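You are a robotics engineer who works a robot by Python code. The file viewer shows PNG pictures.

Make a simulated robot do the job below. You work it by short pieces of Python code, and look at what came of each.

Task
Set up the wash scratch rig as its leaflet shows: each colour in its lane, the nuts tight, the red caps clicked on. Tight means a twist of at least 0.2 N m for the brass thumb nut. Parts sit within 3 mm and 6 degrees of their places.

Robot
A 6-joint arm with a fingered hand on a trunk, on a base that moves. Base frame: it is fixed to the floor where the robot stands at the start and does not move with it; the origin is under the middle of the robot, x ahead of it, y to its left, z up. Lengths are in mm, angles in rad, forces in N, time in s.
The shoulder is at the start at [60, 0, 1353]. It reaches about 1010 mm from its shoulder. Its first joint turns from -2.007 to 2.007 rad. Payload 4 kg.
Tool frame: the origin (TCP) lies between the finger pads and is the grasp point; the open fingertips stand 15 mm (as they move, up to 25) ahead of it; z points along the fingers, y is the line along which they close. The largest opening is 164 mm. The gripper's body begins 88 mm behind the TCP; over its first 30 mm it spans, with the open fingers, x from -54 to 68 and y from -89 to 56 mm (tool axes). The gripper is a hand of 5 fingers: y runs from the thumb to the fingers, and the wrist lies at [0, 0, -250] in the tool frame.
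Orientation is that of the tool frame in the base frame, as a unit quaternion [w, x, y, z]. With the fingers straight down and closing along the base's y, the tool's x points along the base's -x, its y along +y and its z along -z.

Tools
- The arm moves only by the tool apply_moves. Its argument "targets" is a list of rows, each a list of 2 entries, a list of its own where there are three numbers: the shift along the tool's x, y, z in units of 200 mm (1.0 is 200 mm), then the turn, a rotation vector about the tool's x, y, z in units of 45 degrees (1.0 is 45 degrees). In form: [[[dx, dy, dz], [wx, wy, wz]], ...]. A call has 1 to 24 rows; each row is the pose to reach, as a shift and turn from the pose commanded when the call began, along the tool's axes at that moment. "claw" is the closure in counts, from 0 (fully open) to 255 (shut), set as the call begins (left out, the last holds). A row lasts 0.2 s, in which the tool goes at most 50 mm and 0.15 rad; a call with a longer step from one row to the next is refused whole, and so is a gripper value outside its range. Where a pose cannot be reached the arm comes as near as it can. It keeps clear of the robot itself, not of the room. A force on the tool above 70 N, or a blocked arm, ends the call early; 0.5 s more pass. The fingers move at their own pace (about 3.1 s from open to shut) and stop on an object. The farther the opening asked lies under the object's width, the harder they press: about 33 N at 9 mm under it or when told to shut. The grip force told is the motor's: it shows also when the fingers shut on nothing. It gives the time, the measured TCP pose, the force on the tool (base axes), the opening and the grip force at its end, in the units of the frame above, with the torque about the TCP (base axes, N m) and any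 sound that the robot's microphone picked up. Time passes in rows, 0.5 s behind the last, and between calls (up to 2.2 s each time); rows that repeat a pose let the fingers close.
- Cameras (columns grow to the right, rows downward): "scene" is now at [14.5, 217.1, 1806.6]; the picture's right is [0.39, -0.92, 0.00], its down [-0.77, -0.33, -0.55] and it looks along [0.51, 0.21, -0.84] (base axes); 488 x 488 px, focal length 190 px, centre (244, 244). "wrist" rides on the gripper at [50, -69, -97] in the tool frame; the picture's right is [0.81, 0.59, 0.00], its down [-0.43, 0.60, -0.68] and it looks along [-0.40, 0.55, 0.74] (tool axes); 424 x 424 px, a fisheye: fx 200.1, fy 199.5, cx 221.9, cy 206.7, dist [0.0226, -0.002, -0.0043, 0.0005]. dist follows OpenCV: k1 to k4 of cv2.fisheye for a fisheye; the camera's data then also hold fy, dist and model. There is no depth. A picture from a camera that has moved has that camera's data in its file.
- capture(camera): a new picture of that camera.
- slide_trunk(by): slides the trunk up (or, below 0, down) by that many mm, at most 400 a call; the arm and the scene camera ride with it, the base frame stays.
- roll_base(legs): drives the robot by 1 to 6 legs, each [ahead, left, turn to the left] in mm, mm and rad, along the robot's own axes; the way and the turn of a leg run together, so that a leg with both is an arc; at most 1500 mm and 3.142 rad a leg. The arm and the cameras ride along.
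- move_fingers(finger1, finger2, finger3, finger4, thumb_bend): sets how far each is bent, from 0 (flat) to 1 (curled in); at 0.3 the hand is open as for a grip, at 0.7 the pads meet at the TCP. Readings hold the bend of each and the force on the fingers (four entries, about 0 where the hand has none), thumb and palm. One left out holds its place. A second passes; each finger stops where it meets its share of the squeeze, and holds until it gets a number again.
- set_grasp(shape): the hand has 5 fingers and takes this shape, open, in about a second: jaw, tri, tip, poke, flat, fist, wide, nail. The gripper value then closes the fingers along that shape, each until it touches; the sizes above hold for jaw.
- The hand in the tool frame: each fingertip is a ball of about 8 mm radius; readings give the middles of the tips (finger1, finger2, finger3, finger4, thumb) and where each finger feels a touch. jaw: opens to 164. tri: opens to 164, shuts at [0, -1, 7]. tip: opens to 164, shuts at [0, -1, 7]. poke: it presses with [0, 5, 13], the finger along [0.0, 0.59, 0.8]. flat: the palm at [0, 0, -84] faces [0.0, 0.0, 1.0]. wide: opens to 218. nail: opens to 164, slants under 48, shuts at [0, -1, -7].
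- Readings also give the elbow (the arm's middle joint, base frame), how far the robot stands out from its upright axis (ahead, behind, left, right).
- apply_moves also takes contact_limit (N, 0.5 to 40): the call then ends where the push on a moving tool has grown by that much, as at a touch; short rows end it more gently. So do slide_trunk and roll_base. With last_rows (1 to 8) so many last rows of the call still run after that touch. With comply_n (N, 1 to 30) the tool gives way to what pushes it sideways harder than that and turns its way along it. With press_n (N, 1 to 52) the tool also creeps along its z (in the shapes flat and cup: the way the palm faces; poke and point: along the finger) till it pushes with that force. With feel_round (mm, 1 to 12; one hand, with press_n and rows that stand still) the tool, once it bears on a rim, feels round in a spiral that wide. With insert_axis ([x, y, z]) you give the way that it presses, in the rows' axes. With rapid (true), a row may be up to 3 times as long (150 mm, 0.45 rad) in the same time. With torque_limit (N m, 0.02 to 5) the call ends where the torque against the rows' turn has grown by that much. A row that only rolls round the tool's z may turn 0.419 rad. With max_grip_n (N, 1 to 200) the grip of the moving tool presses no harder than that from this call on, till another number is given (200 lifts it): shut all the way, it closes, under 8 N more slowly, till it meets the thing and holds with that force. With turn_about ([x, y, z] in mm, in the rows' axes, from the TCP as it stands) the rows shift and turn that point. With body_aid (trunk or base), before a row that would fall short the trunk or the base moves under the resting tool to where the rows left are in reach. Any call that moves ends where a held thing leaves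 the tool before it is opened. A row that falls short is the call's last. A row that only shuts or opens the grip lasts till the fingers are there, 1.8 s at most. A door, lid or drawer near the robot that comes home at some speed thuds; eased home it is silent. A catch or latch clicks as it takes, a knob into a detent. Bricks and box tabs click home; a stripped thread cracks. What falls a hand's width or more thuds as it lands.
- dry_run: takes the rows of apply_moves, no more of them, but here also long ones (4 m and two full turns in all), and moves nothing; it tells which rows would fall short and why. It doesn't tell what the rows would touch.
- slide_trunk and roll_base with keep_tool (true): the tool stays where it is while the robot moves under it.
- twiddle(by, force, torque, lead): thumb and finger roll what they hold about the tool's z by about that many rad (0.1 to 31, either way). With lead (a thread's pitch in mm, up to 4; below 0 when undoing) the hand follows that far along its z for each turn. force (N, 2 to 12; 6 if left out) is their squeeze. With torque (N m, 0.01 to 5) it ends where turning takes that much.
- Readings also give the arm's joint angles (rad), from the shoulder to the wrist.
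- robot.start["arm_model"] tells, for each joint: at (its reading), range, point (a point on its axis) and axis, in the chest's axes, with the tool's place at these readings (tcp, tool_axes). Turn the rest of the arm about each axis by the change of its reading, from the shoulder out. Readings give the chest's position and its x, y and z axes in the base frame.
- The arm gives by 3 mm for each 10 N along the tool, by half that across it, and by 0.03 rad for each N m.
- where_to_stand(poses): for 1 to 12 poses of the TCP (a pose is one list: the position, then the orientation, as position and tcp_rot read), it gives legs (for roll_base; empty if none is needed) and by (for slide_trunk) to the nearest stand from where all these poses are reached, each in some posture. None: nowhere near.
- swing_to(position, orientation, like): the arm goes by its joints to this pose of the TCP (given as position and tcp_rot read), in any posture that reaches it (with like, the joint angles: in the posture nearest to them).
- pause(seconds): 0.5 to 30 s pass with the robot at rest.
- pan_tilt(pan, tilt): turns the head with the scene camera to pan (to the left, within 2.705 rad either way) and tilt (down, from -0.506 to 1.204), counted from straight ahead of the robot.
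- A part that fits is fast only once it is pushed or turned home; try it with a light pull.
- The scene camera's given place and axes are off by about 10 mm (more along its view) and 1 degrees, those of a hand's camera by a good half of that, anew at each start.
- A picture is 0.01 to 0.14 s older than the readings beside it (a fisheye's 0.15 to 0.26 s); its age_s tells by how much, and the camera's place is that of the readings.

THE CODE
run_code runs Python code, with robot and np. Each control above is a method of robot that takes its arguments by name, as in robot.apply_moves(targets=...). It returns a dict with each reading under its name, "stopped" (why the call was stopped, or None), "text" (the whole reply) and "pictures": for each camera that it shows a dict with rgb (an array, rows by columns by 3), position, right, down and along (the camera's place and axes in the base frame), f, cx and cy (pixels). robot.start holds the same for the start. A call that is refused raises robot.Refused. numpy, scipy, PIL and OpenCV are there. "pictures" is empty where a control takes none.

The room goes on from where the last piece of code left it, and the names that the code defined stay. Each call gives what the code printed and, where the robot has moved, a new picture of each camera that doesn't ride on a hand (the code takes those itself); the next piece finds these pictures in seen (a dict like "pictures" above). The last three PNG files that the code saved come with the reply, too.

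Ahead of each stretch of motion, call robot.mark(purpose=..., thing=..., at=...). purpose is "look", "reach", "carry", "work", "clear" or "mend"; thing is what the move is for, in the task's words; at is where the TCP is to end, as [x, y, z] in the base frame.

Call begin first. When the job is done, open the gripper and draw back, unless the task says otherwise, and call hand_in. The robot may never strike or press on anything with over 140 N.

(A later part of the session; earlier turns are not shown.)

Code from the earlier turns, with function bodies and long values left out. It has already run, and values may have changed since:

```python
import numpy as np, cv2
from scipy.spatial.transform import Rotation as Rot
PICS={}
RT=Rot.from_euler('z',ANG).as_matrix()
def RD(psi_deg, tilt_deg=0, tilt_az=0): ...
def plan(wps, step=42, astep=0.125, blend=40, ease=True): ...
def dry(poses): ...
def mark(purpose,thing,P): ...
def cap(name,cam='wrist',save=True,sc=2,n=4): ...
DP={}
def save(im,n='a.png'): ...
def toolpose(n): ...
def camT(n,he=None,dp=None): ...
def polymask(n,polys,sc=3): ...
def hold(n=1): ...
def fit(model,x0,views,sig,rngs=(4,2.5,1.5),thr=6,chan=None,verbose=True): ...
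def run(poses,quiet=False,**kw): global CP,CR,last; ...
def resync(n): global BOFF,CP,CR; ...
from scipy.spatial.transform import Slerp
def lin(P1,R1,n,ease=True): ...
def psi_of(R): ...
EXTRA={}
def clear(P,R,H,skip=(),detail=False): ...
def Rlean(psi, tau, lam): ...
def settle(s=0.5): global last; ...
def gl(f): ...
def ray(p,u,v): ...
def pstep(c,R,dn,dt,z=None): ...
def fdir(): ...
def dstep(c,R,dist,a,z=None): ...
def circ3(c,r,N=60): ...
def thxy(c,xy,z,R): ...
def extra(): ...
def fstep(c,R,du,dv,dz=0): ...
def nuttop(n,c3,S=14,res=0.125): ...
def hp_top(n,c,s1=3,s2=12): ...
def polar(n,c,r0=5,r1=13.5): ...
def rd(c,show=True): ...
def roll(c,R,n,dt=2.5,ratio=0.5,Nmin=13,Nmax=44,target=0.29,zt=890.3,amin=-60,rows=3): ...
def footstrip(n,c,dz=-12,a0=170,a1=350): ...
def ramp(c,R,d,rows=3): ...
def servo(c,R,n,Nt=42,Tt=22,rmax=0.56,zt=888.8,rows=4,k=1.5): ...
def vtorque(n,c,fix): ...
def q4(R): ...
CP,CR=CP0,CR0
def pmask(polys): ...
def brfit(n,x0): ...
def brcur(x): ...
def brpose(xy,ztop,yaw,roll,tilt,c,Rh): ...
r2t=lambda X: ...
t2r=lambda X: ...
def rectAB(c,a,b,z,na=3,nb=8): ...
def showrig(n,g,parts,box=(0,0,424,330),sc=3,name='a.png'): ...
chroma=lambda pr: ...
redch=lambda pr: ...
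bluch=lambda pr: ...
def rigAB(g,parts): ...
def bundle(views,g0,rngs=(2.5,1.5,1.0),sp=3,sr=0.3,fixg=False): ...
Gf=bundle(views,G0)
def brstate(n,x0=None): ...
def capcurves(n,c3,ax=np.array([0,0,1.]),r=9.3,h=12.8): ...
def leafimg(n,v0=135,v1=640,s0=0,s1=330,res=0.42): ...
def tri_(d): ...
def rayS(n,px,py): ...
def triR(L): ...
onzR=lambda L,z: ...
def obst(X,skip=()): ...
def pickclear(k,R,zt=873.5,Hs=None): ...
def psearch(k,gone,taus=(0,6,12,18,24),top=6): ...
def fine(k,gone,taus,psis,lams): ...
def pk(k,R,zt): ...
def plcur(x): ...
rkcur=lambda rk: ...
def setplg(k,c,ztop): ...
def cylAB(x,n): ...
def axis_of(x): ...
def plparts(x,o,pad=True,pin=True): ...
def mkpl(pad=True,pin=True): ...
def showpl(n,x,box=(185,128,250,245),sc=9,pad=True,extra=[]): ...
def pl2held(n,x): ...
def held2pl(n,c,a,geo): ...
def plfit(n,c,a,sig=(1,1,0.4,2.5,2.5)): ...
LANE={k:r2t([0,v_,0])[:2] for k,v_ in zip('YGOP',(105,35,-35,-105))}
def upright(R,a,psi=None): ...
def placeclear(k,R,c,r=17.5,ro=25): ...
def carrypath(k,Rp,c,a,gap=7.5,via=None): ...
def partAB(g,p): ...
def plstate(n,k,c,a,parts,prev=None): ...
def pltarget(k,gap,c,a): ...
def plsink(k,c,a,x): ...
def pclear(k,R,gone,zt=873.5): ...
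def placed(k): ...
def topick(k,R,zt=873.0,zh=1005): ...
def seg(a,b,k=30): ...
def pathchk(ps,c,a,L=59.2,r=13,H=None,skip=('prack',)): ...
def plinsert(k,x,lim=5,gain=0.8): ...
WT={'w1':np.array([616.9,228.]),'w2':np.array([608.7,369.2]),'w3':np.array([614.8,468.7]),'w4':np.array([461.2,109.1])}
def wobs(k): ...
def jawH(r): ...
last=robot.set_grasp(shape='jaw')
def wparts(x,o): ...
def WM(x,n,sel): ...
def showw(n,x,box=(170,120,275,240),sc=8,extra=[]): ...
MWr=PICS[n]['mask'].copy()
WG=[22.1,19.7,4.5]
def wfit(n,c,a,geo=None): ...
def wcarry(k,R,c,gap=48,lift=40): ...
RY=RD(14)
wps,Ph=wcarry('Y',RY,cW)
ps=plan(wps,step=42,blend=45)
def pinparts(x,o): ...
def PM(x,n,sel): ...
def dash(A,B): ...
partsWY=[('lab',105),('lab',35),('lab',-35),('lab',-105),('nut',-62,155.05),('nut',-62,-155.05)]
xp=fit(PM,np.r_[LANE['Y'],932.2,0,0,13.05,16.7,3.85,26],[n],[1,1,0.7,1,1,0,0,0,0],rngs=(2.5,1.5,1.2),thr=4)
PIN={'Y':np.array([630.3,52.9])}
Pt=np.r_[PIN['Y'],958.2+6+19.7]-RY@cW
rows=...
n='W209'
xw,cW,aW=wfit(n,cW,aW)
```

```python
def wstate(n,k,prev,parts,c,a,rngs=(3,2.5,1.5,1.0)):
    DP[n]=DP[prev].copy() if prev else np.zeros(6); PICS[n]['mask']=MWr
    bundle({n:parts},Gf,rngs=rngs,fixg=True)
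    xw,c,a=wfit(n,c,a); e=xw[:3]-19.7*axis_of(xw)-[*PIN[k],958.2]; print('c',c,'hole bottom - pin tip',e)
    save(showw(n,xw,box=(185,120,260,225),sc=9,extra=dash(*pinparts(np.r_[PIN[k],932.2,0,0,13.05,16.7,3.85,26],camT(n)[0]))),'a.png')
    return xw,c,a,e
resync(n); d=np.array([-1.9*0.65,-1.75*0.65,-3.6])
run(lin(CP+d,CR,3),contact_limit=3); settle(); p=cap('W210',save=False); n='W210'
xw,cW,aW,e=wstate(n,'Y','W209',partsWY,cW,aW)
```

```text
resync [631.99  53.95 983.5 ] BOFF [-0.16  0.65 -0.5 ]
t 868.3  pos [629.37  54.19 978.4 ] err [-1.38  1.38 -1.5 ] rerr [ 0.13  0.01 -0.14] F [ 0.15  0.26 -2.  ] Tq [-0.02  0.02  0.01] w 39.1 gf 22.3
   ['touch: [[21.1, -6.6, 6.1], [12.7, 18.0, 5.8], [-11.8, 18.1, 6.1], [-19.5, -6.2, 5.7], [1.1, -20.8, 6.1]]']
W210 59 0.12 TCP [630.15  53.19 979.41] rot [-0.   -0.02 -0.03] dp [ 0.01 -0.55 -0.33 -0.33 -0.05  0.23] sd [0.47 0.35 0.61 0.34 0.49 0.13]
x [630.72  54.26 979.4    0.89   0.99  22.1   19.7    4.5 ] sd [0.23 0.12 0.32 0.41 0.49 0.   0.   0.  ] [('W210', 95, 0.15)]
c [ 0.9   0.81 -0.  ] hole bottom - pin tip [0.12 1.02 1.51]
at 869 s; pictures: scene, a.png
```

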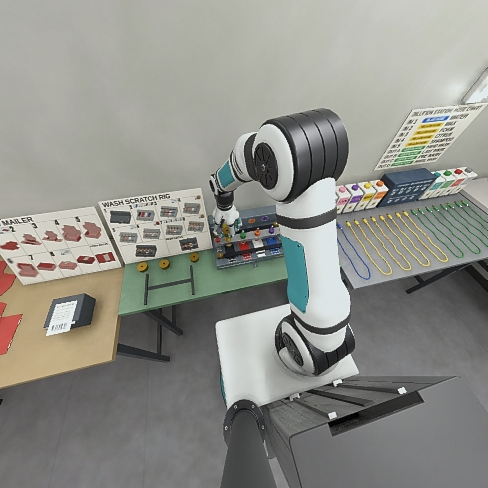

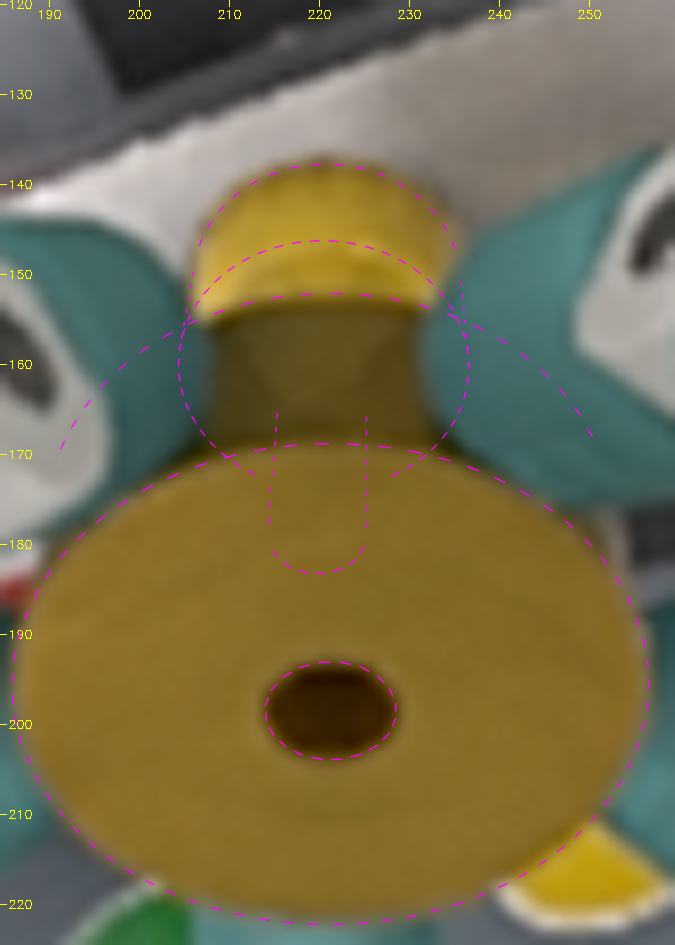

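```python
def winsert(e,lim=5,gain=0.7):
    P0=CP.copy(); g=e[2]; d=np.r_[-e[:2]*gain,0]
    ds=[g*0.6,g+1,g+3,g+5.5,g+9,g+13.5,g+18,g+22,g+24.5,g+26,g+27.2,g+28.2]
    r=run([(P0+d-[0,0,q],CR) for q in ds],contact_limit=lim); print('depth',P0[2]-CP[2]-g); return r
resync(n); winsert(e)
settle(); p=cap('W211'); n='W211'
xw,cW,aW,e=wstate(n,'Y','W210',partsWY,cW,aW); print(RT.T@np.array(last['ft_force']))
```

```text
resync [630.15  53.19 979.41] BOFF [-0.64  1.04 -0.81]
t 872.0 STOP pos [629.61  53.82 951.8 ] err [-0.46  1.34 -0.81] rerr [ 0.13  0.03 -0.11] F [-0.1  -0.76 -1.6 ] Tq [-0.01 -0.02  0.03] w 39.2 gf 22.2
   ['touch: [[20.6, -6.5, 6.1], [12.9, 19.1, 5.4], [-12.0, 18.2, 5.8], [-18.4, -6.4, 6.4], [0.8, -20.8, 6.1]]', "stopped in row 12: the force on the tool changed by as much as was asked; the commanded pose now lies on the row's line, as far along as the tool got"]
depth 25.29167134981992
W211 55 0.12 TCP [630.99  52.73 951.32] rot [-0.12  0.02  0.02] dp [-0.43  0.08 -0.01 -0.53  0.02  0.32] sd [0.34 0.26 0.54 0.33 0.49 0.13]
x [631.13  53.98 952.11   1.22   0.48  22.1   19.7    4.5 ] sd [0.27 0.14 0.36 0.44 0.5  0.   0.   0.  ] [('W211', 91, 0.17)]
c [ 1.17  0.43 -0.8 ] hole bottom - pin tip [  0.41   0.92 -25.79]
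[ 0.5   0.05 -1.3 ]
at 873 s; pictures: scene, W211.png, a.png
```

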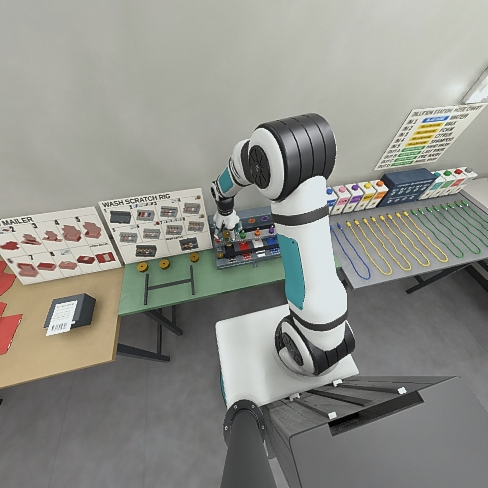

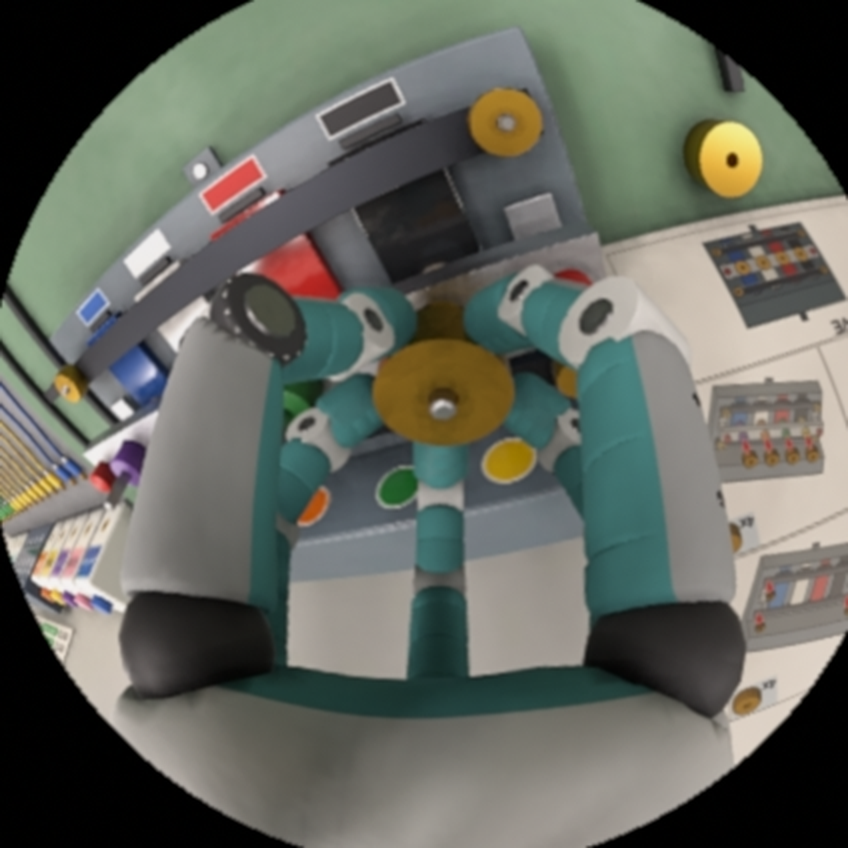

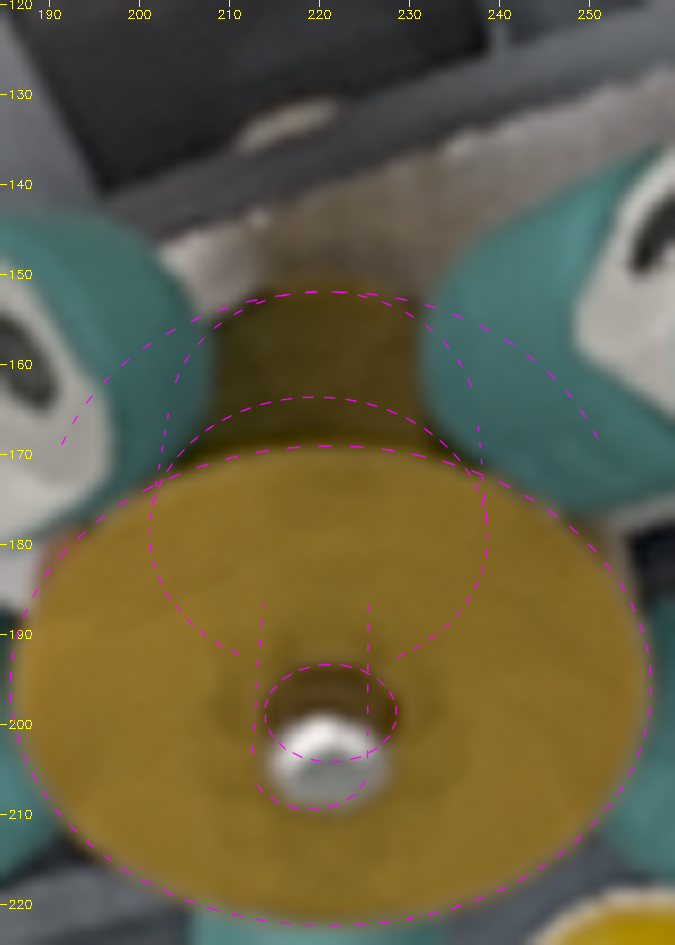

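```python
x1=fit(WM,np.r_[WT['w1'],839.5,0,0,WG],['W208','W209','W210','W211'],[3,3,1,0,0,0,0,0],rngs=(4,2,1.2))
EXTRA['WY']=wobs('Y')
def wreach(w,R,zh=878,zt=838.8,r=33.7):
    Pk=np.r_[WT[w],zt-6.2]-R@np.array([0,0,6.2]); Ph=np.r_[Pk[:2],zh]; P0=CP.copy(); d=Pk[:2]-P0[:2]; d/=np.linalg.norm(d)
    wps=[(P0+[0,0,28],CR),(np.r_[P0[:2]+20*d,995],CR),(np.r_[Pk[:2]-30*d+[-6,0],985],R),(Ph+[-2,0,35],R),(Ph,R)]
    ps=plan(wps,step=42,blend=35); H=jawH(r)
    for P_,R_ in ps: print(P_.round(),round(psi_of(R_)),clear(P_,R_,H,detail=16,skip=('leaf',)))
    for dz in (30,20,10,0): print(dz,clear(Pk+[0,0,dz],R,H,detail=12,skip=(w,'leaf')))
    return Pk,ps
WT['w1']=x1[:2].copy()
RW1=Rlean(3,4,180); PW1,ps=wreach('w1',RW1); dry(ps)
```

```text
x [616.25 227.66 838.24   0.     0.    22.1   19.7    4.5 ] sd [0.12 0.25 0.44 0.   0.   0.   0.   0.  ] [('W208', 116, 0.3), ('W209', 116, 0.17), ('W210', 116, 0.17), ('W211', 115, 0.3)]
[630.  53. 969.] 14 {'WY': (6.6, 'f1D')}
[628.  71. 991.] 14 {}
[624. 111. 992.] 11 {}
[618. 150. 989.] 7 {}
[614. 188. 980.] 4 {}
[613. 213. 949.] 3 {}
[614. 226. 912.] 3 {}
[615. 228. 888.] 3 {}
[616. 228. 878.] 3 {}
30 {}
20 {}
10 {'rack2': (8.2, 'thD'), 'leaf2': (10.6, 'f3M')}
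0 {'table': (2.5, 'thD'), 'rack2': (3.9, 'thD'), 'leaf2': (5.6, 'f3M')}
every row is in reach
fingertips at the last pose, as now bent (base frame): [[395.0, 529.0, 871.0], [425.0, 538.0, 873.0], [441.0, 511.0, 873.0], [422.0, 488.0, 871.0], [394.0, 498.0, 870.0]]
at 873 s; pictures: scene
```

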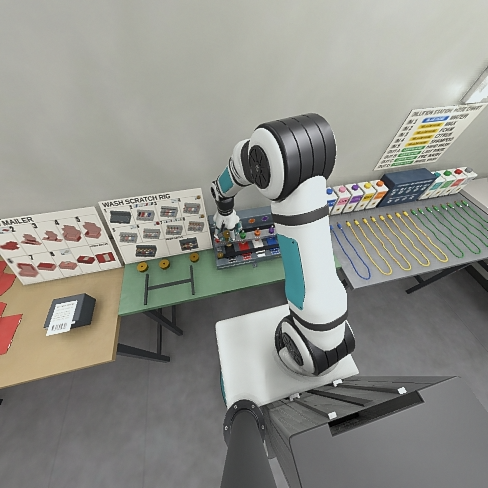

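```python
import io,contextlib
with contextlib.redirect_stdout(io.StringIO()): PW1,ps=wreach('w1',RW1,zh=868)
mark('clear','brass weight',CP+[0,0,30])
run(hold(3),claw=175); assert last['gripper_width']>48
mark('reach','brass weight',PW1)
run(ps); settle(); p=cap('W212'); n='W212'; print(last['fingertips'])
```

```text
t 874.1  pos [631.09  53.76 951.  ] err [ 1.02  1.28 -1.61] rerr [ 0.13  0.03 -0.11] F [-0.63 -0.09 -0.3 ] Tq [-0.01  0.01 -0.02] w 53.9 gf 0.1
   ['mean force: [-0.31, -0.01, 0.31]']
t 876.3  pos [620.32 230.55 866.6 ] err [ 4.5   2.89 -1.4 ] rerr [ 0.35 -0.34 -0.1 ] F [ 0.09 -0.05  0.4 ] Tq [-0.05 -0.03  0.04] w 53.9 gf 0.0
[[32.1, -9.8, 6.0], [19.5, 26.7, 6.0], [-20.4, 27.4, 6.1], [-31.9, -10.3, 5.1], [-0.7, -34.5, 4.8]]
at 877 s; pictures: scene, W212.png
```

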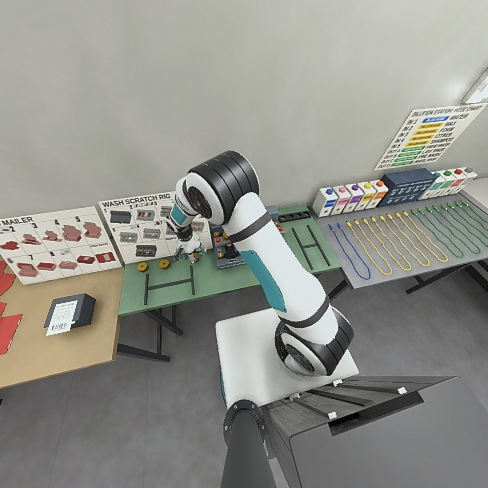

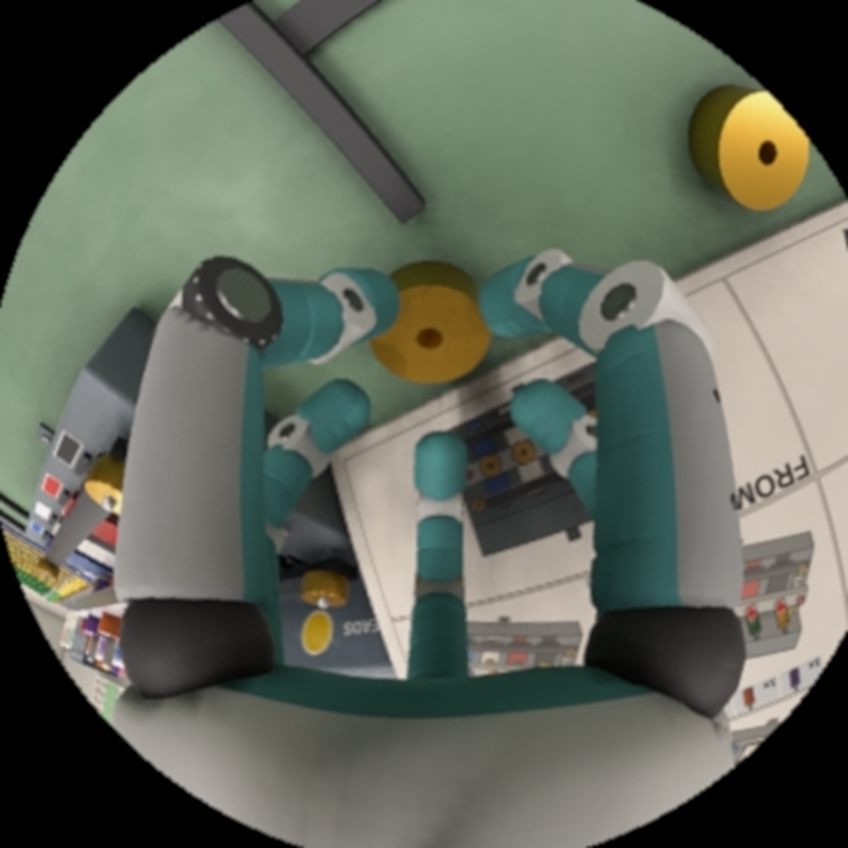

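```python
polymask(n,[[(140,128),(175,131),(192,136),(201,148),(198,160),(185,171),(168,182),(140,190)],[(300,120),(275,122),(258,128),(243,138),(238,150),(243,163),(255,170),(300,175)]],sc=1); MWo=PICS[n]['mask'].copy()
def wrel(n,w,rngs=(6,3,1.5,1.2)):
    DP[n]=np.zeros(6); PICS[n]['mask']=MWo
    x=fit(WM,np.r_[WT[w],839.3,0,0,WG],[n],[4,4,1.0,0,0,0,0,0],rngs=rngs,thr=4)
    P=toolpose(n)[0]; print('weight - TCP',x[:3]-P); save(showw(n,x,box=(170,115,270,225),sc=8),'a.png'); return x
x1=wrel(n,'w1')
x2=fit(WM,np.r_[WT['w2'],839.3,0,0,WG],[n],[4,4,0.5,0,0,0,0,0],rngs=(6,3,1.5,1.2))
```

```text
x [617.44 229.15 838.16   0.     0.    22.1   19.7    4.5 ] sd [0.21 0.14 0.34 0.   0.   0.   0.   0.  ] [('W212', 85, 0.08)]
weight - TCP [ -2.72  -1.3  -29.41]
x [609.42 369.99 839.18   0.     0.    22.1   19.7    4.5 ] sd [0.18 0.2  0.3  0.   0.   0.   0.   0.  ] [('W212', 95, 0.07)]
at 877 s; pictures: a.png
```

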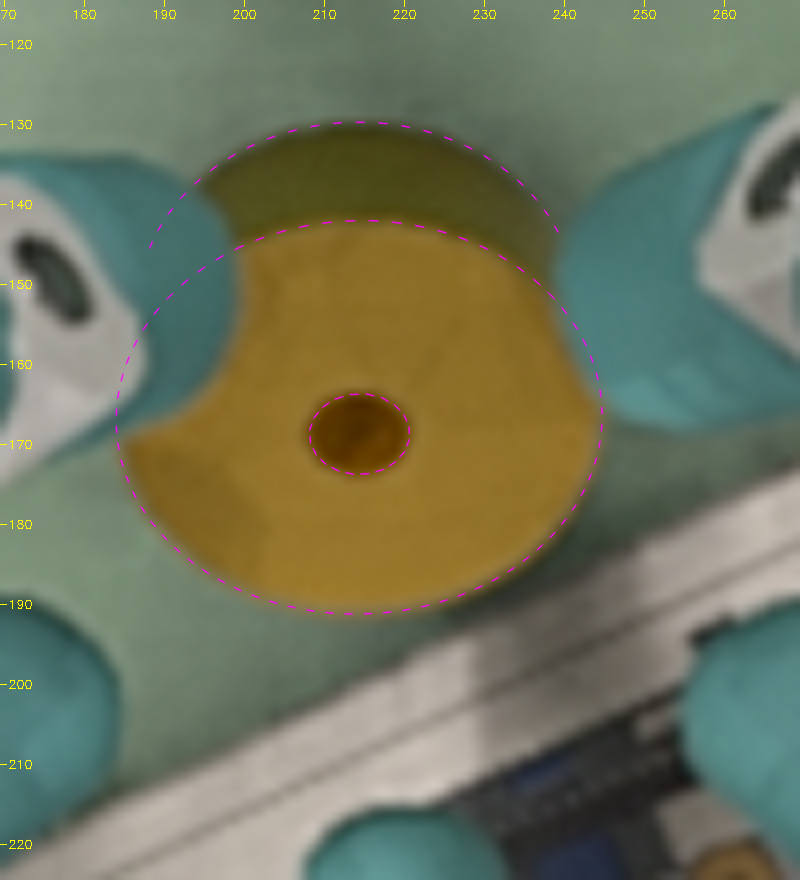

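```python
def wdown(n,x,R,gain=0.7,dz=0.4):
    P=toolpose(n)[0]; d=x[:3]-P-np.r_[(R@np.array([0,0,6.2]))[:2],dz]; P0=CP.copy(); print('move',d)
    rows=[(P0+np.r_[d[:2]*gain*min(1,(i+1)/2),d[2]*s],R) for i,s in enumerate([0.12,0.32,0.56,0.78,0.93,1])]
    return run(rows,contact_limit=3)
wdown(n,x1,RW1); settle(); p=cap('W213',save=False); n='W213'; print(last.get('touch'))
x1=wrel(n,'w1',rngs=(4,3,1.5,1.2))
```

```text
move [ -3.15  -1.3  -29.81]
t 878.6  pos [616.22 228.33 839.3 ] err [2.6  1.59 1.11] rerr [ 0.45 -0.28 -0.15] F [ 0.34 -0.2  -0.1 ] Tq [ 0.01 -0.01  0.01] w 53.9 gf 0.2
None
x [616.67 227.88 839.25   0.     0.    22.1   19.7    4.5 ] sd [0.17 0.12 0.22 0.   0.   0.   0.   0.  ] [('W213', 103, 0.08)]
weight - TCP [ 0.86 -0.07  0.1 ]
at 879 s; pictures: scene, a.png
```

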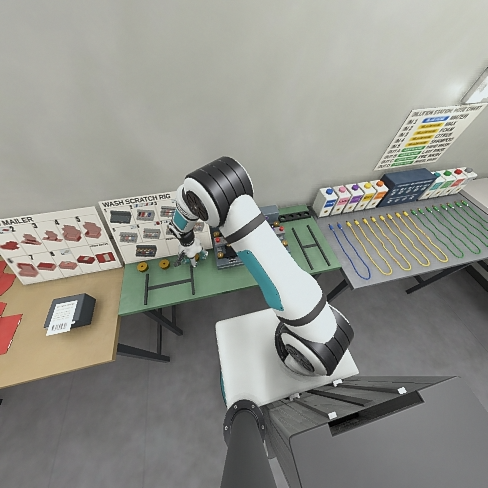

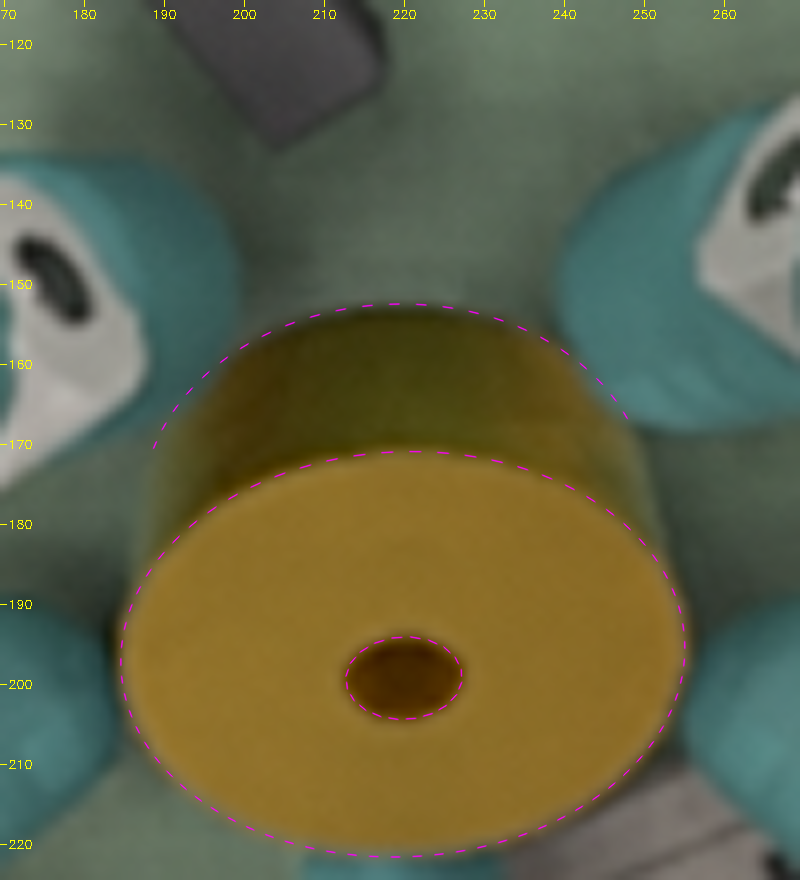

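```python
run(hold(3),claw=255,max_grip_n=22)
print(last['finger forces'],last['gripper_width']); assert 35<last['gripper_width']<44
p=cap('W214',save=False); n='W214'; DP[n]=np.zeros(6); R=toolpose(n)[1]
xw,cW,aW=wfit(n,np.array([0.5,0.5,0.]),R.T@np.array([0,0,1.])); print(cW,aW,np.degrees(np.arccos(-aW[2])))
save(showw(n,xw,box=(175,140,265,230),sc=7),'a.png'); EXTRA.pop('w1')
def wcarry2(k,R,c,gap=14,zc=1008):
    Ph=np.r_[LANE[k],958.2+gap+19.7]-R@c; d=Ph[:2]-CP[:2]; d/=np.linalg.norm(d)
    return plan([(CP+[-3,0,45],CR),(np.r_[CP[:2]+15*d+[-4,0],zc-25],CR),(np.r_[CP[:2]+70*d,zc],Slerp([0,1],Rot.from_matrix([CR,R]))(0.3).as_matrix()),(np.r_[Ph[:2]-25*d,zc],R),(Ph,R)],step=42,blend=45),Ph
RGw=upright(CR,aW,15); ps,Ph=wcarry2('G',RGw,cW)
pathchk(ps,cW,aW,L=20,r=22.5,H=jawH(27),skip=('table','leaf'))
for psi in (10,15,20): print(psi,clear(np.r_[LANE['G'],951.5],upright(CR,aW,psi),jawH(33.7),skip=('plG','bridge'),detail=14))
```

```text
t 881.3  pos [615.68 229.   838.5 ] err [2.07 2.25 0.31] rerr [ 0.45 -0.28 -0.15] F [ 0.18  0.7  -0.4 ] Tq [ 0.01 -0.01 -0.02] w 42.5 gf 22.1
   ['mean force: [0.21, -0.08, 0.24]', 'touch: [[20.0, -6.3, 5.9], [12.3, 17.7, 4.8], [-13.1, 18.2, 4.9], [-19.3, -7.2, 4.6], [0.6, -21.7, 5.0]]']
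[19.1, 19.9, 18.4, 18.4, 18.4, 0.0] 42.5
x [616.31 228.09 839.98  -0.01  -0.15  22.1   19.7    4.5 ] sd [0.24 0.17 0.31 0.39 0.42 0.   0.   0.  ] [('W214', 97, 0.07)]
[-0.2   0.77 -0.78] [ 0.    0.07 -1.  ] 4.296975138133843
[613. 227. 855.] (4, 'rack2', 6) 6
[611. 225. 888.] (18, 'rack2', 23) 23
[611. 220. 930.] (50, 'leaf2', 42) 42
[611. 209. 970.] (71, 'leaf2', 58) 58
[615. 180. 998.] (68, 'capL', 69) 68
[ 619.  139. 1007.] (55, 'WY', 54) 54
[ 622.   98. 1008.] (36, 'plY', 38) 38
[ 625.   56. 1008.] (30, 'plY', 35) 35
[ 627.   14. 1006.] (28, 'plG', 32) 32
[629.  -9. 997.] (22, 'plG', 26) 26
[630. -18. 991.] (21, 'plG', 26) 25
10 {'plO': (8.8, 'f4M'), 'WY': (5.5, 'f1M')}
15 {'plO': (6.9, 'f4M'), 'WY': (9.2, 'f1D')}
20 {'plO': (6.3, 'f4M'), 'WY': (11.3, 'f2D')}
at 881 s; pictures: scene, a.png
```

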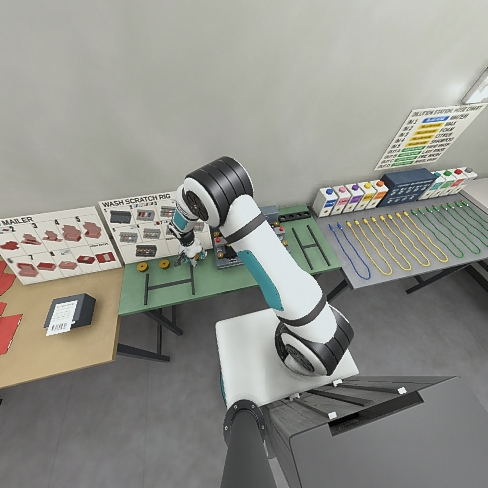

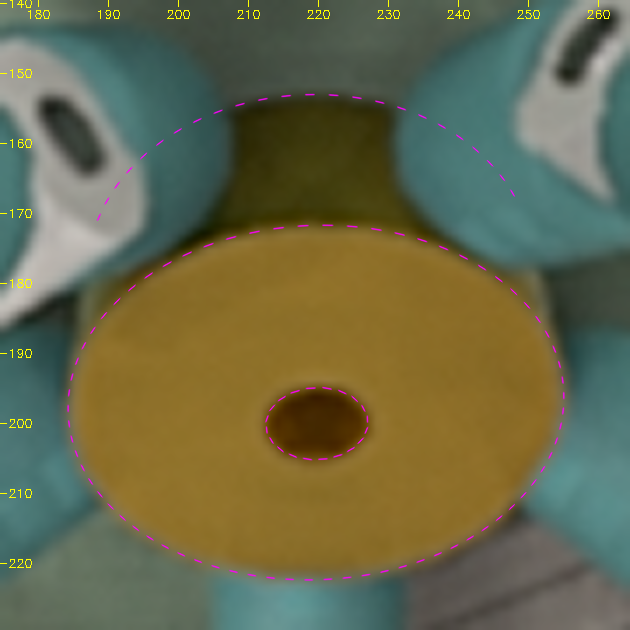

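```python
RGw=upright(CR,aW,14); ps,Ph=wcarry2('G',RGw,cW)
mark('carry','brass weight',np.r_[LANE['G'],952])
run(ps); settle(); p=cap('W215'); n='W215'
PIN['G']=LANE['G']+[0.3,0.3]
partsW=[('lab',105),('lab',35),('lab',-35),('lab',-105),('nut',-62,155.05),('nut',-62,-155.05)]
xw,cW,aW,e=wstate(n,'G',None,partsW,cW,aW,rngs=(4,2.5,1.5,1.0))
```

```text
t 884.6  pos [631.08 -17.85 990.5 ] err [ 1.53 -0.32 -0.57] rerr [ 0.44 -0.41 -0.33] F [-0.03 -0.45 -2.8 ] Tq [-0.03  0.02  0.01] w 42.1 gf 21.5
   ['touch: [[19.9, -6.8, 6.0], [13.5, 16.9, 5.9], [-11.7, 18.1, 5.3], [-20.4, -7.1, 5.0], [0.9, -22.0, 5.9]]']
W215 74 0.12 TCP [630.33 -17.68 991.14] rot [ 0.09 -0.49 -0.28] dp [-0.46 -0.3   0.14 -0.65 -0.2   0.08] sd [0.55 0.4  0.41 0.25 0.46 0.09]
x [630.83 -17.44 991.99  -0.96   0.03  22.1   19.7    4.5 ] sd [0.26 0.12 0.31 0.39 0.46 0.   0.   0.  ] [('W215', 94, 0.18)]
c [ 0.12  0.61 -0.8 ] hole bottom - pin tip [ 0.57 -0.2  14.09]
at 885 s; pictures: scene, W215.png, a.png
```

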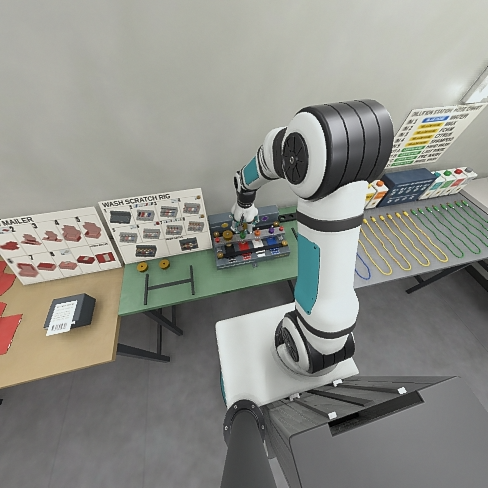

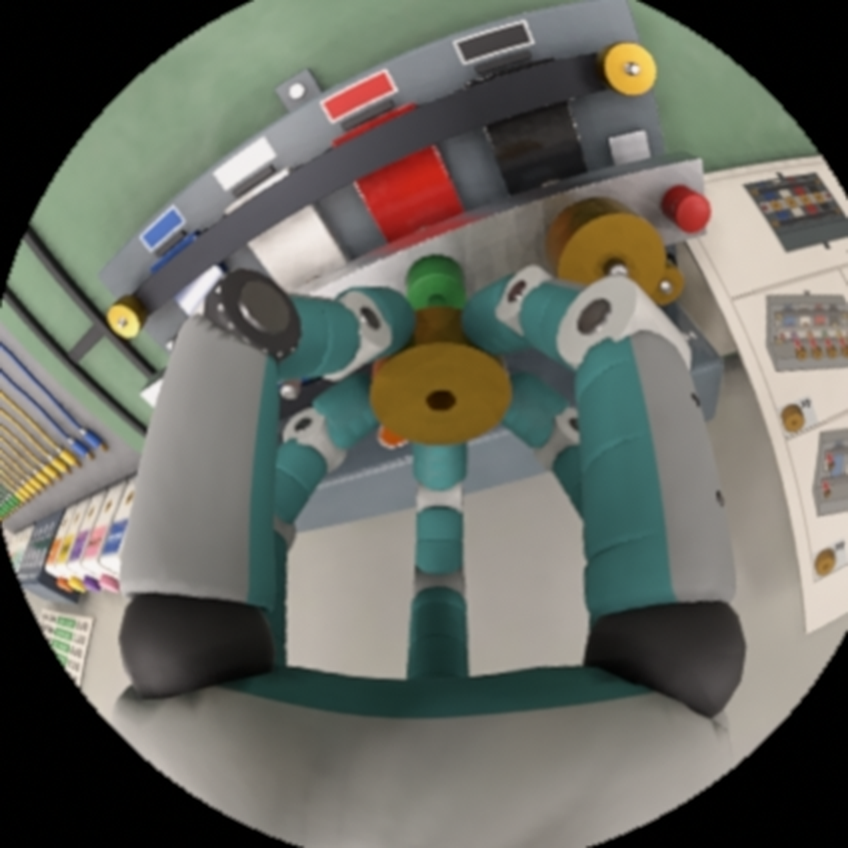

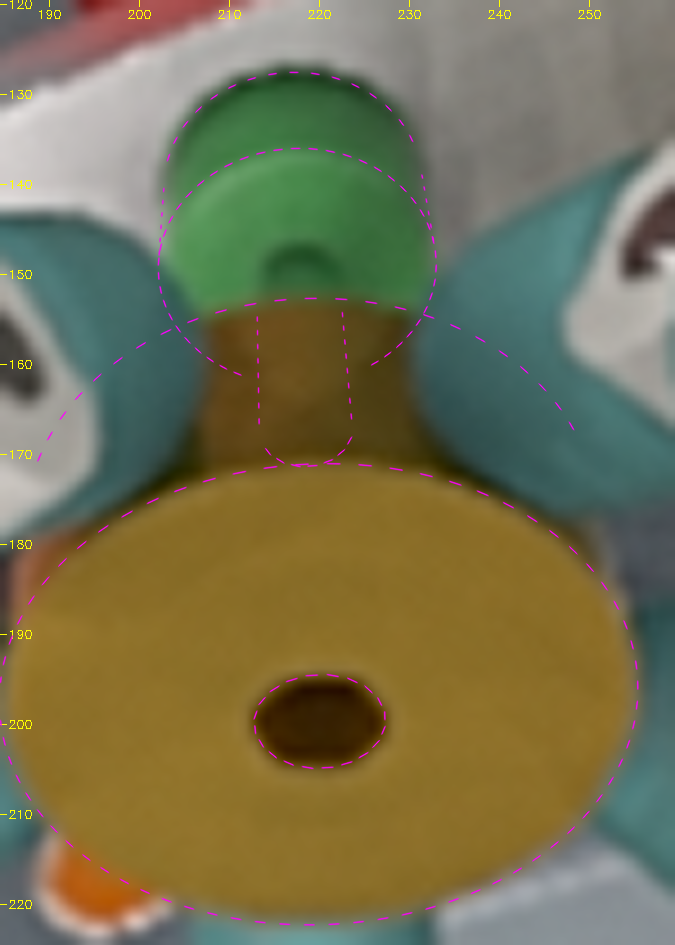

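```python
def winsert(e,lim=5,gain=0.7):
    P0=CP.copy(); g=e[2]; d=np.r_[-e[:2]*gain,0]
    ds=([g*0.3,g*0.65,g-1.5] if g>6 else [g*0.6])+[g+1,g+3,g+5.5,g+9,g+13.5,g+18,g+22,g+24.5,g+26,g+27.2]
    r=run([(P0+d-[0,0,q],CR) for q in ds],contact_limit=lim); print('depth',P0[2]-CP[2]-g); return r
resync(n); winsert(e,gain=0.5)
settle(); p=cap('W216'); n='W216'
xw,cW,aW,e=wstate(n,'G','W215',partsW,cW,aW); print(RT.T@np.array(last['ft_force']),last.get('touch'))
```

```text
resync [630.33 -17.68 991.14] BOFF [ 0.84 -0.22 -0.54]
t 888.5 STOP pos [630.38 -17.08 949.7 ] err [ 0.33  0.5  -0.54] rerr [ 0.15  0.35 -0.06] F [ 0.18 -1.27 -2.2 ] Tq [0.04 0.03 0.01] w 42.1 gf 21.9
   ['touch: [[20.5, -7.1, 6.8], [12.8, 18.0, 5.9], [-12.6, 17.9, 4.6], [-19.5, -7.5, 5.7], [0.3, -22.6, 4.8]]', "stopped in row 13: the force on the tool changed by as much as was asked; the commanded pose now lies on the row's line, as far along as the tool got"]
depth 26.80943482145676
W216 67 0.12 TCP [629.44 -17.49 951.05] rot [-0.    0.18  0.01] dp [-0.9  -0.73  0.93 -0.35 -0.16  0.15] sd [0.36 0.27 0.38 0.22 0.45 0.09]
x [630.06 -17.17 952.03  -0.64   0.12  22.1   19.7    4.5 ] sd [0.28 0.13 0.33 0.4  0.47 0.   0.   0.  ] [('W216', 91, 0.18)]
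c [ 0.17  0.76 -0.92] hole bottom - pin tip [ -0.31   0.04 -25.87]
[ 0.5   0.05 -1.8 ] [[20.3, -6.9, 5.7], [13.0, 17.4, 5.6], [-12.5, 17.3, 4.6], [-20.1, -6.5, 4.9], [1.4, -21.6, 5.2]]
at 889 s; pictures: scene, W216.png, a.png
```

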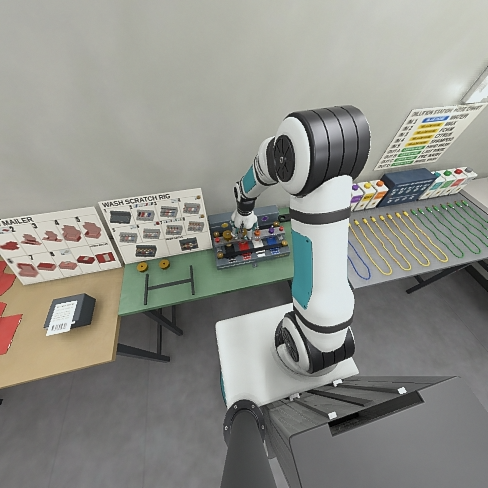

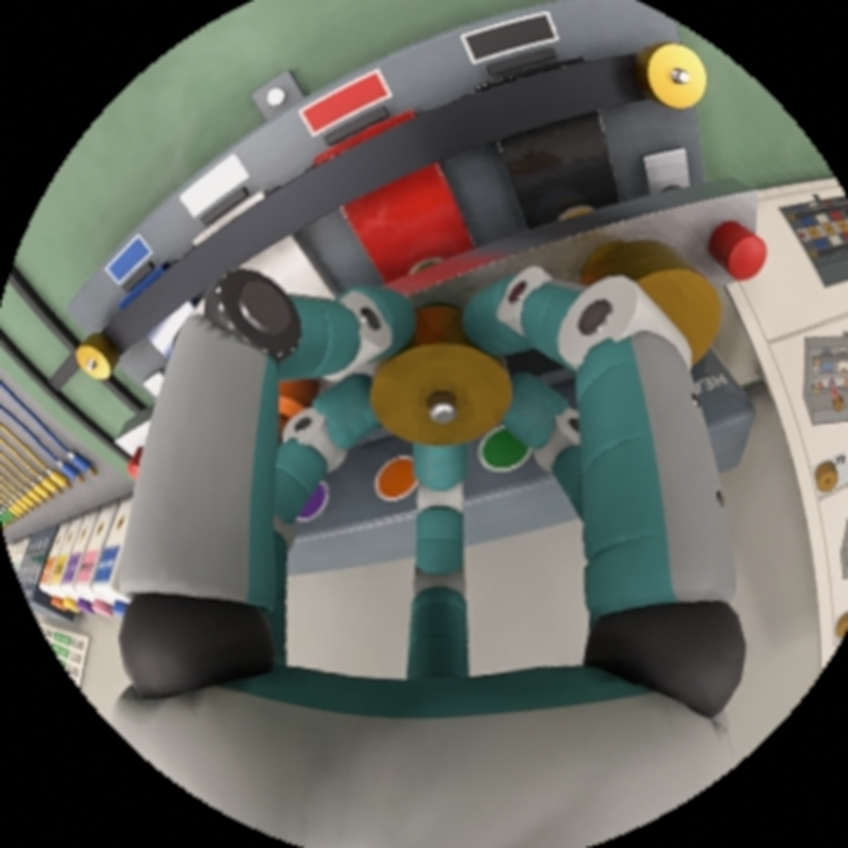

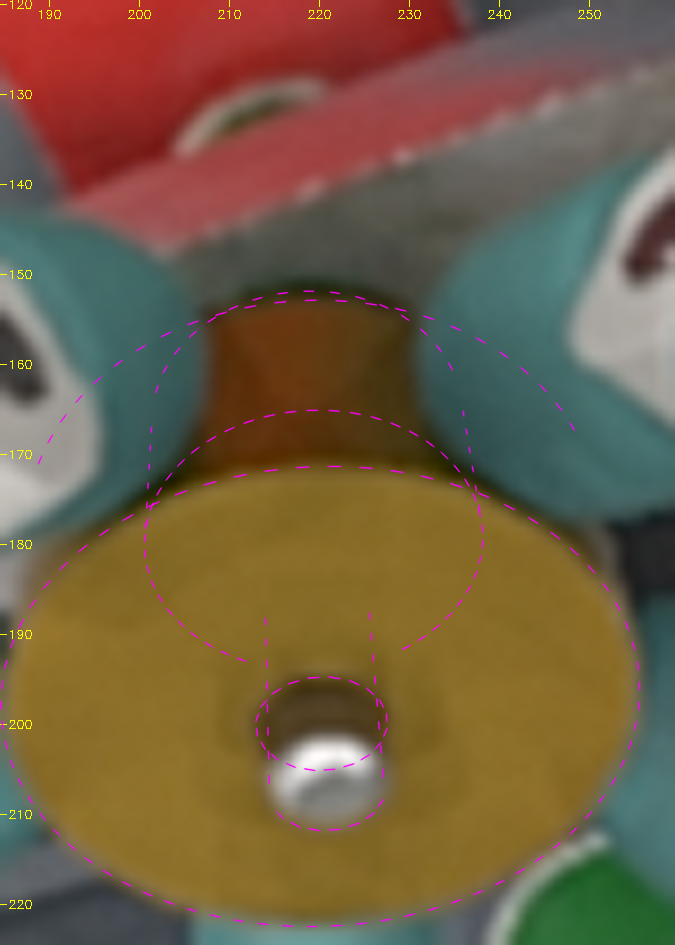

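```python
EXTRA['WG']=wobs('G')
def wreach(w,R,zh=868,zt=838.8,r=33.7):
    Pk=np.r_[WT[w],zt-6.2]-R@np.array([0,0,6.2]); Ph=np.r_[Pk[:2]+[-1.5,-1],zh]; P0=CP.copy(); d=Pk[:2]-P0[:2]; d/=np.linalg.norm(d)
    wps=[(P0+[0,0,30],CR),(np.r_[P0[:2]+15*d,1000],CR),(np.r_[P0[:2]+(175-P0[1])/d[1]*d,998],Slerp([0,1],Rot.from_matrix([CR,R]))(0.6).as_matrix()),(Ph+[-4,-12,62],R),(Ph,R)]
    ps=plan(wps,step=42,blend=40); H=jawH(r); prev=CP
    for P_,R_ in ps:
        print(P_.round(),round(psi_of(R_)),clear((P_+prev)/2,R_,H,detail=16,skip=('leaf',)),clear(P_,R_,H,detail=16,skip=('leaf',))); prev=P_
    for dz in (20,10,0): print(dz,clear(Pk+[0,0,dz],R,H,detail=12,skip=(w,'leaf')))
    return Pk,ps
RW2=RD(2); PW2,ps=wreach('w2',RW2); dry(ps)
```

```text
[630. -18. 966.] 14 {'plO': (9.6, 'f4M'), 'WY': (10.7, 'f1D'), 'WG': (2.5, 'thD')} {'plO': (13.7, 'f4M'), 'WY': (14.2, 'f1D'), 'WG': (3.6, 'thD')}
[629.  -5. 994.] 14 {'WG': (13.0, 'f4D')} {}
[ 627.   34. 1000.] 12 {} {}
[625.  74. 999.] 11 {} {}
[623. 113. 999.] 9 {} {}
[621. 153. 998.] 8 {} {}
[618. 192. 991.] 6 {} {}
[615. 230. 978.] 5 {} {}
[611. 267. 964.] 4 {} {}
[608. 304. 950.] 3 {} {}
[605. 340. 933.] 2 {} {}
[605. 362. 901.] 2 {} {}
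[607. 366. 878.] 2 {} {}
[607. 368. 868.] 2 {} {'w2': (15.9, 'f2D')}
20 {}
10 {}
0 {'table': (4.8, 'f1D'), 'leaf2': (10.1, 'f3M')}
every row is in reach
fingertips at the last pose, as now bent (base frame): [[313.0, 644.0, 864.0], [343.0, 652.0, 864.0], [359.0, 625.0, 865.0], [340.0, 602.0, 865.0], [312.0, 613.0, 865.0]]
at 889 s; pictures: scene
```

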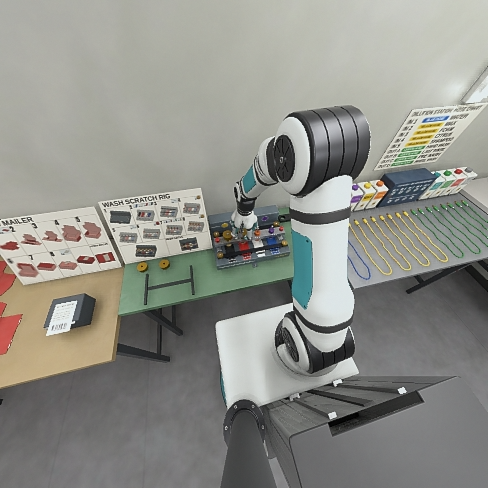

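```python
mark('clear','brass weight',CP+[0,0,30])
run(hold(3),claw=175); assert last['gripper_width']>48
mark('reach','brass weight',PW2)
run(ps); settle(); p=cap('W217'); n='W217'
x2=wrel(n,'w2')
x3=fit(WM,np.r_[WT['w3'],839.3,0,0,WG],[n],[4,4,0.5,0,0,0,0,0],rngs=(6,3,1.5,1.2))
```

```text
t 891.0  pos [630.7 -17.5 949.5] err [ 0.66  0.08 -0.74] rerr [ 0.15  0.35 -0.06] F [ 0.52 -0.31  0.7 ] Tq [-0.01  0.03  0.  ] w 51.4 gf 0.0
   ['mean force: [0.13, 0.05, 0.08]']
t 894.2  pos [607.3  368.23 868.2 ] err [0.1  0.03 0.2 ] rerr [ 0.14  0.22 -0.04] F [-0.24  0.38 -0.2 ] Tq [ 0.01 -0.02 -0.01] w 52.3 gf 0.0
x [609.38 368.2  838.24   0.     0.    22.1   19.7    4.5 ] sd [0.18 0.15 0.34 0.   0.   0.   0.   0.  ] [('W217', 87, 0.08)]
weight - TCP [  2.1    1.17 -30.2 ]
x [615.43 468.   839.26   0.     0.    22.1   19.7    4.5 ] sd [0.15 0.14 0.27 0.   0.   0.   0.   0.  ] [('W217', 105, 0.07)]
at 895 s; pictures: scene, W217.png, a.png
```

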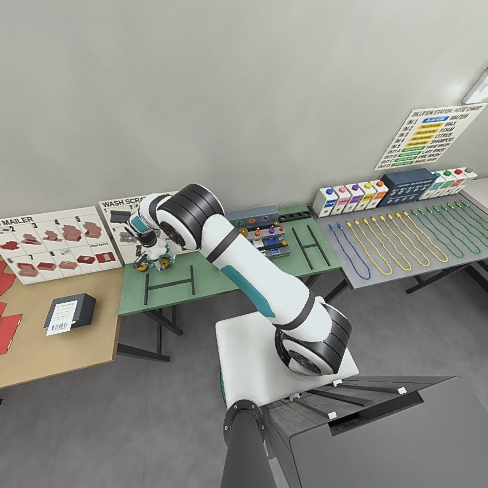

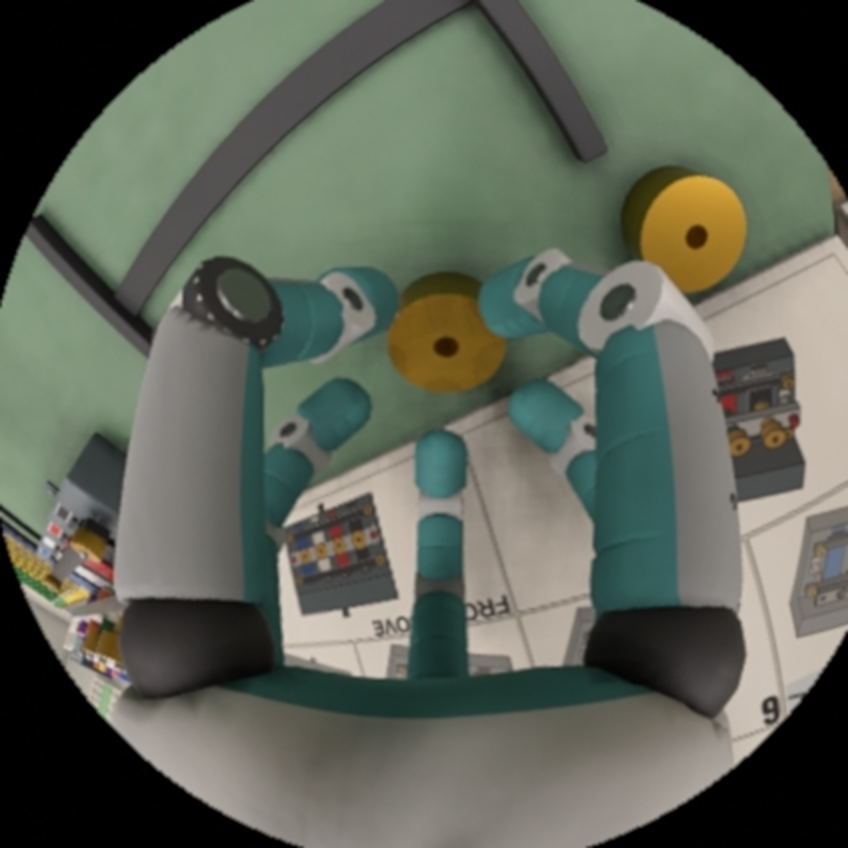

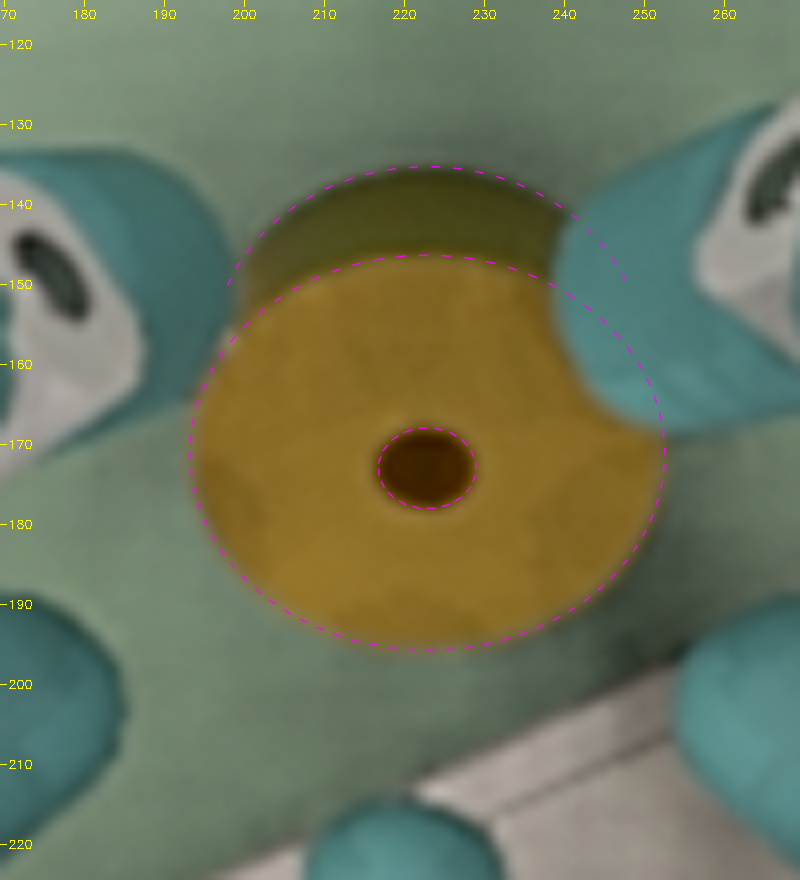

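```python
WT['w3']=np.array([615.0,468.5])
wdown(n,x2,RW2,gain=0.7,dz=0.0); settle(); p=cap('W218',save=False); n='W218'; print(last.get('touch'))
x2=wrel(n,'w2',rngs=(4,3,1.5,1.2))
```

```text
move [  2.1    1.17 -30.2 ]
t 896.6  pos [607.33 370.65 840.4 ] err [-1.34  1.63  2.6 ] rerr [ 0.1   0.06 -0.04] F [ 0.22  0.57 -0.4 ] Tq [ 0.02 -0.01  0.01] w 52.3 gf 0.0
None
x [607.6  368.32 839.67   0.     0.    22.1   19.7    4.5 ] sd [0.15 0.12 0.22 0.   0.   0.   0.   0.  ] [('W218', 105, 0.08)]
weight - TCP [ 0.02 -2.   -0.89]
at 897 s; pictures: scene, a.png
```

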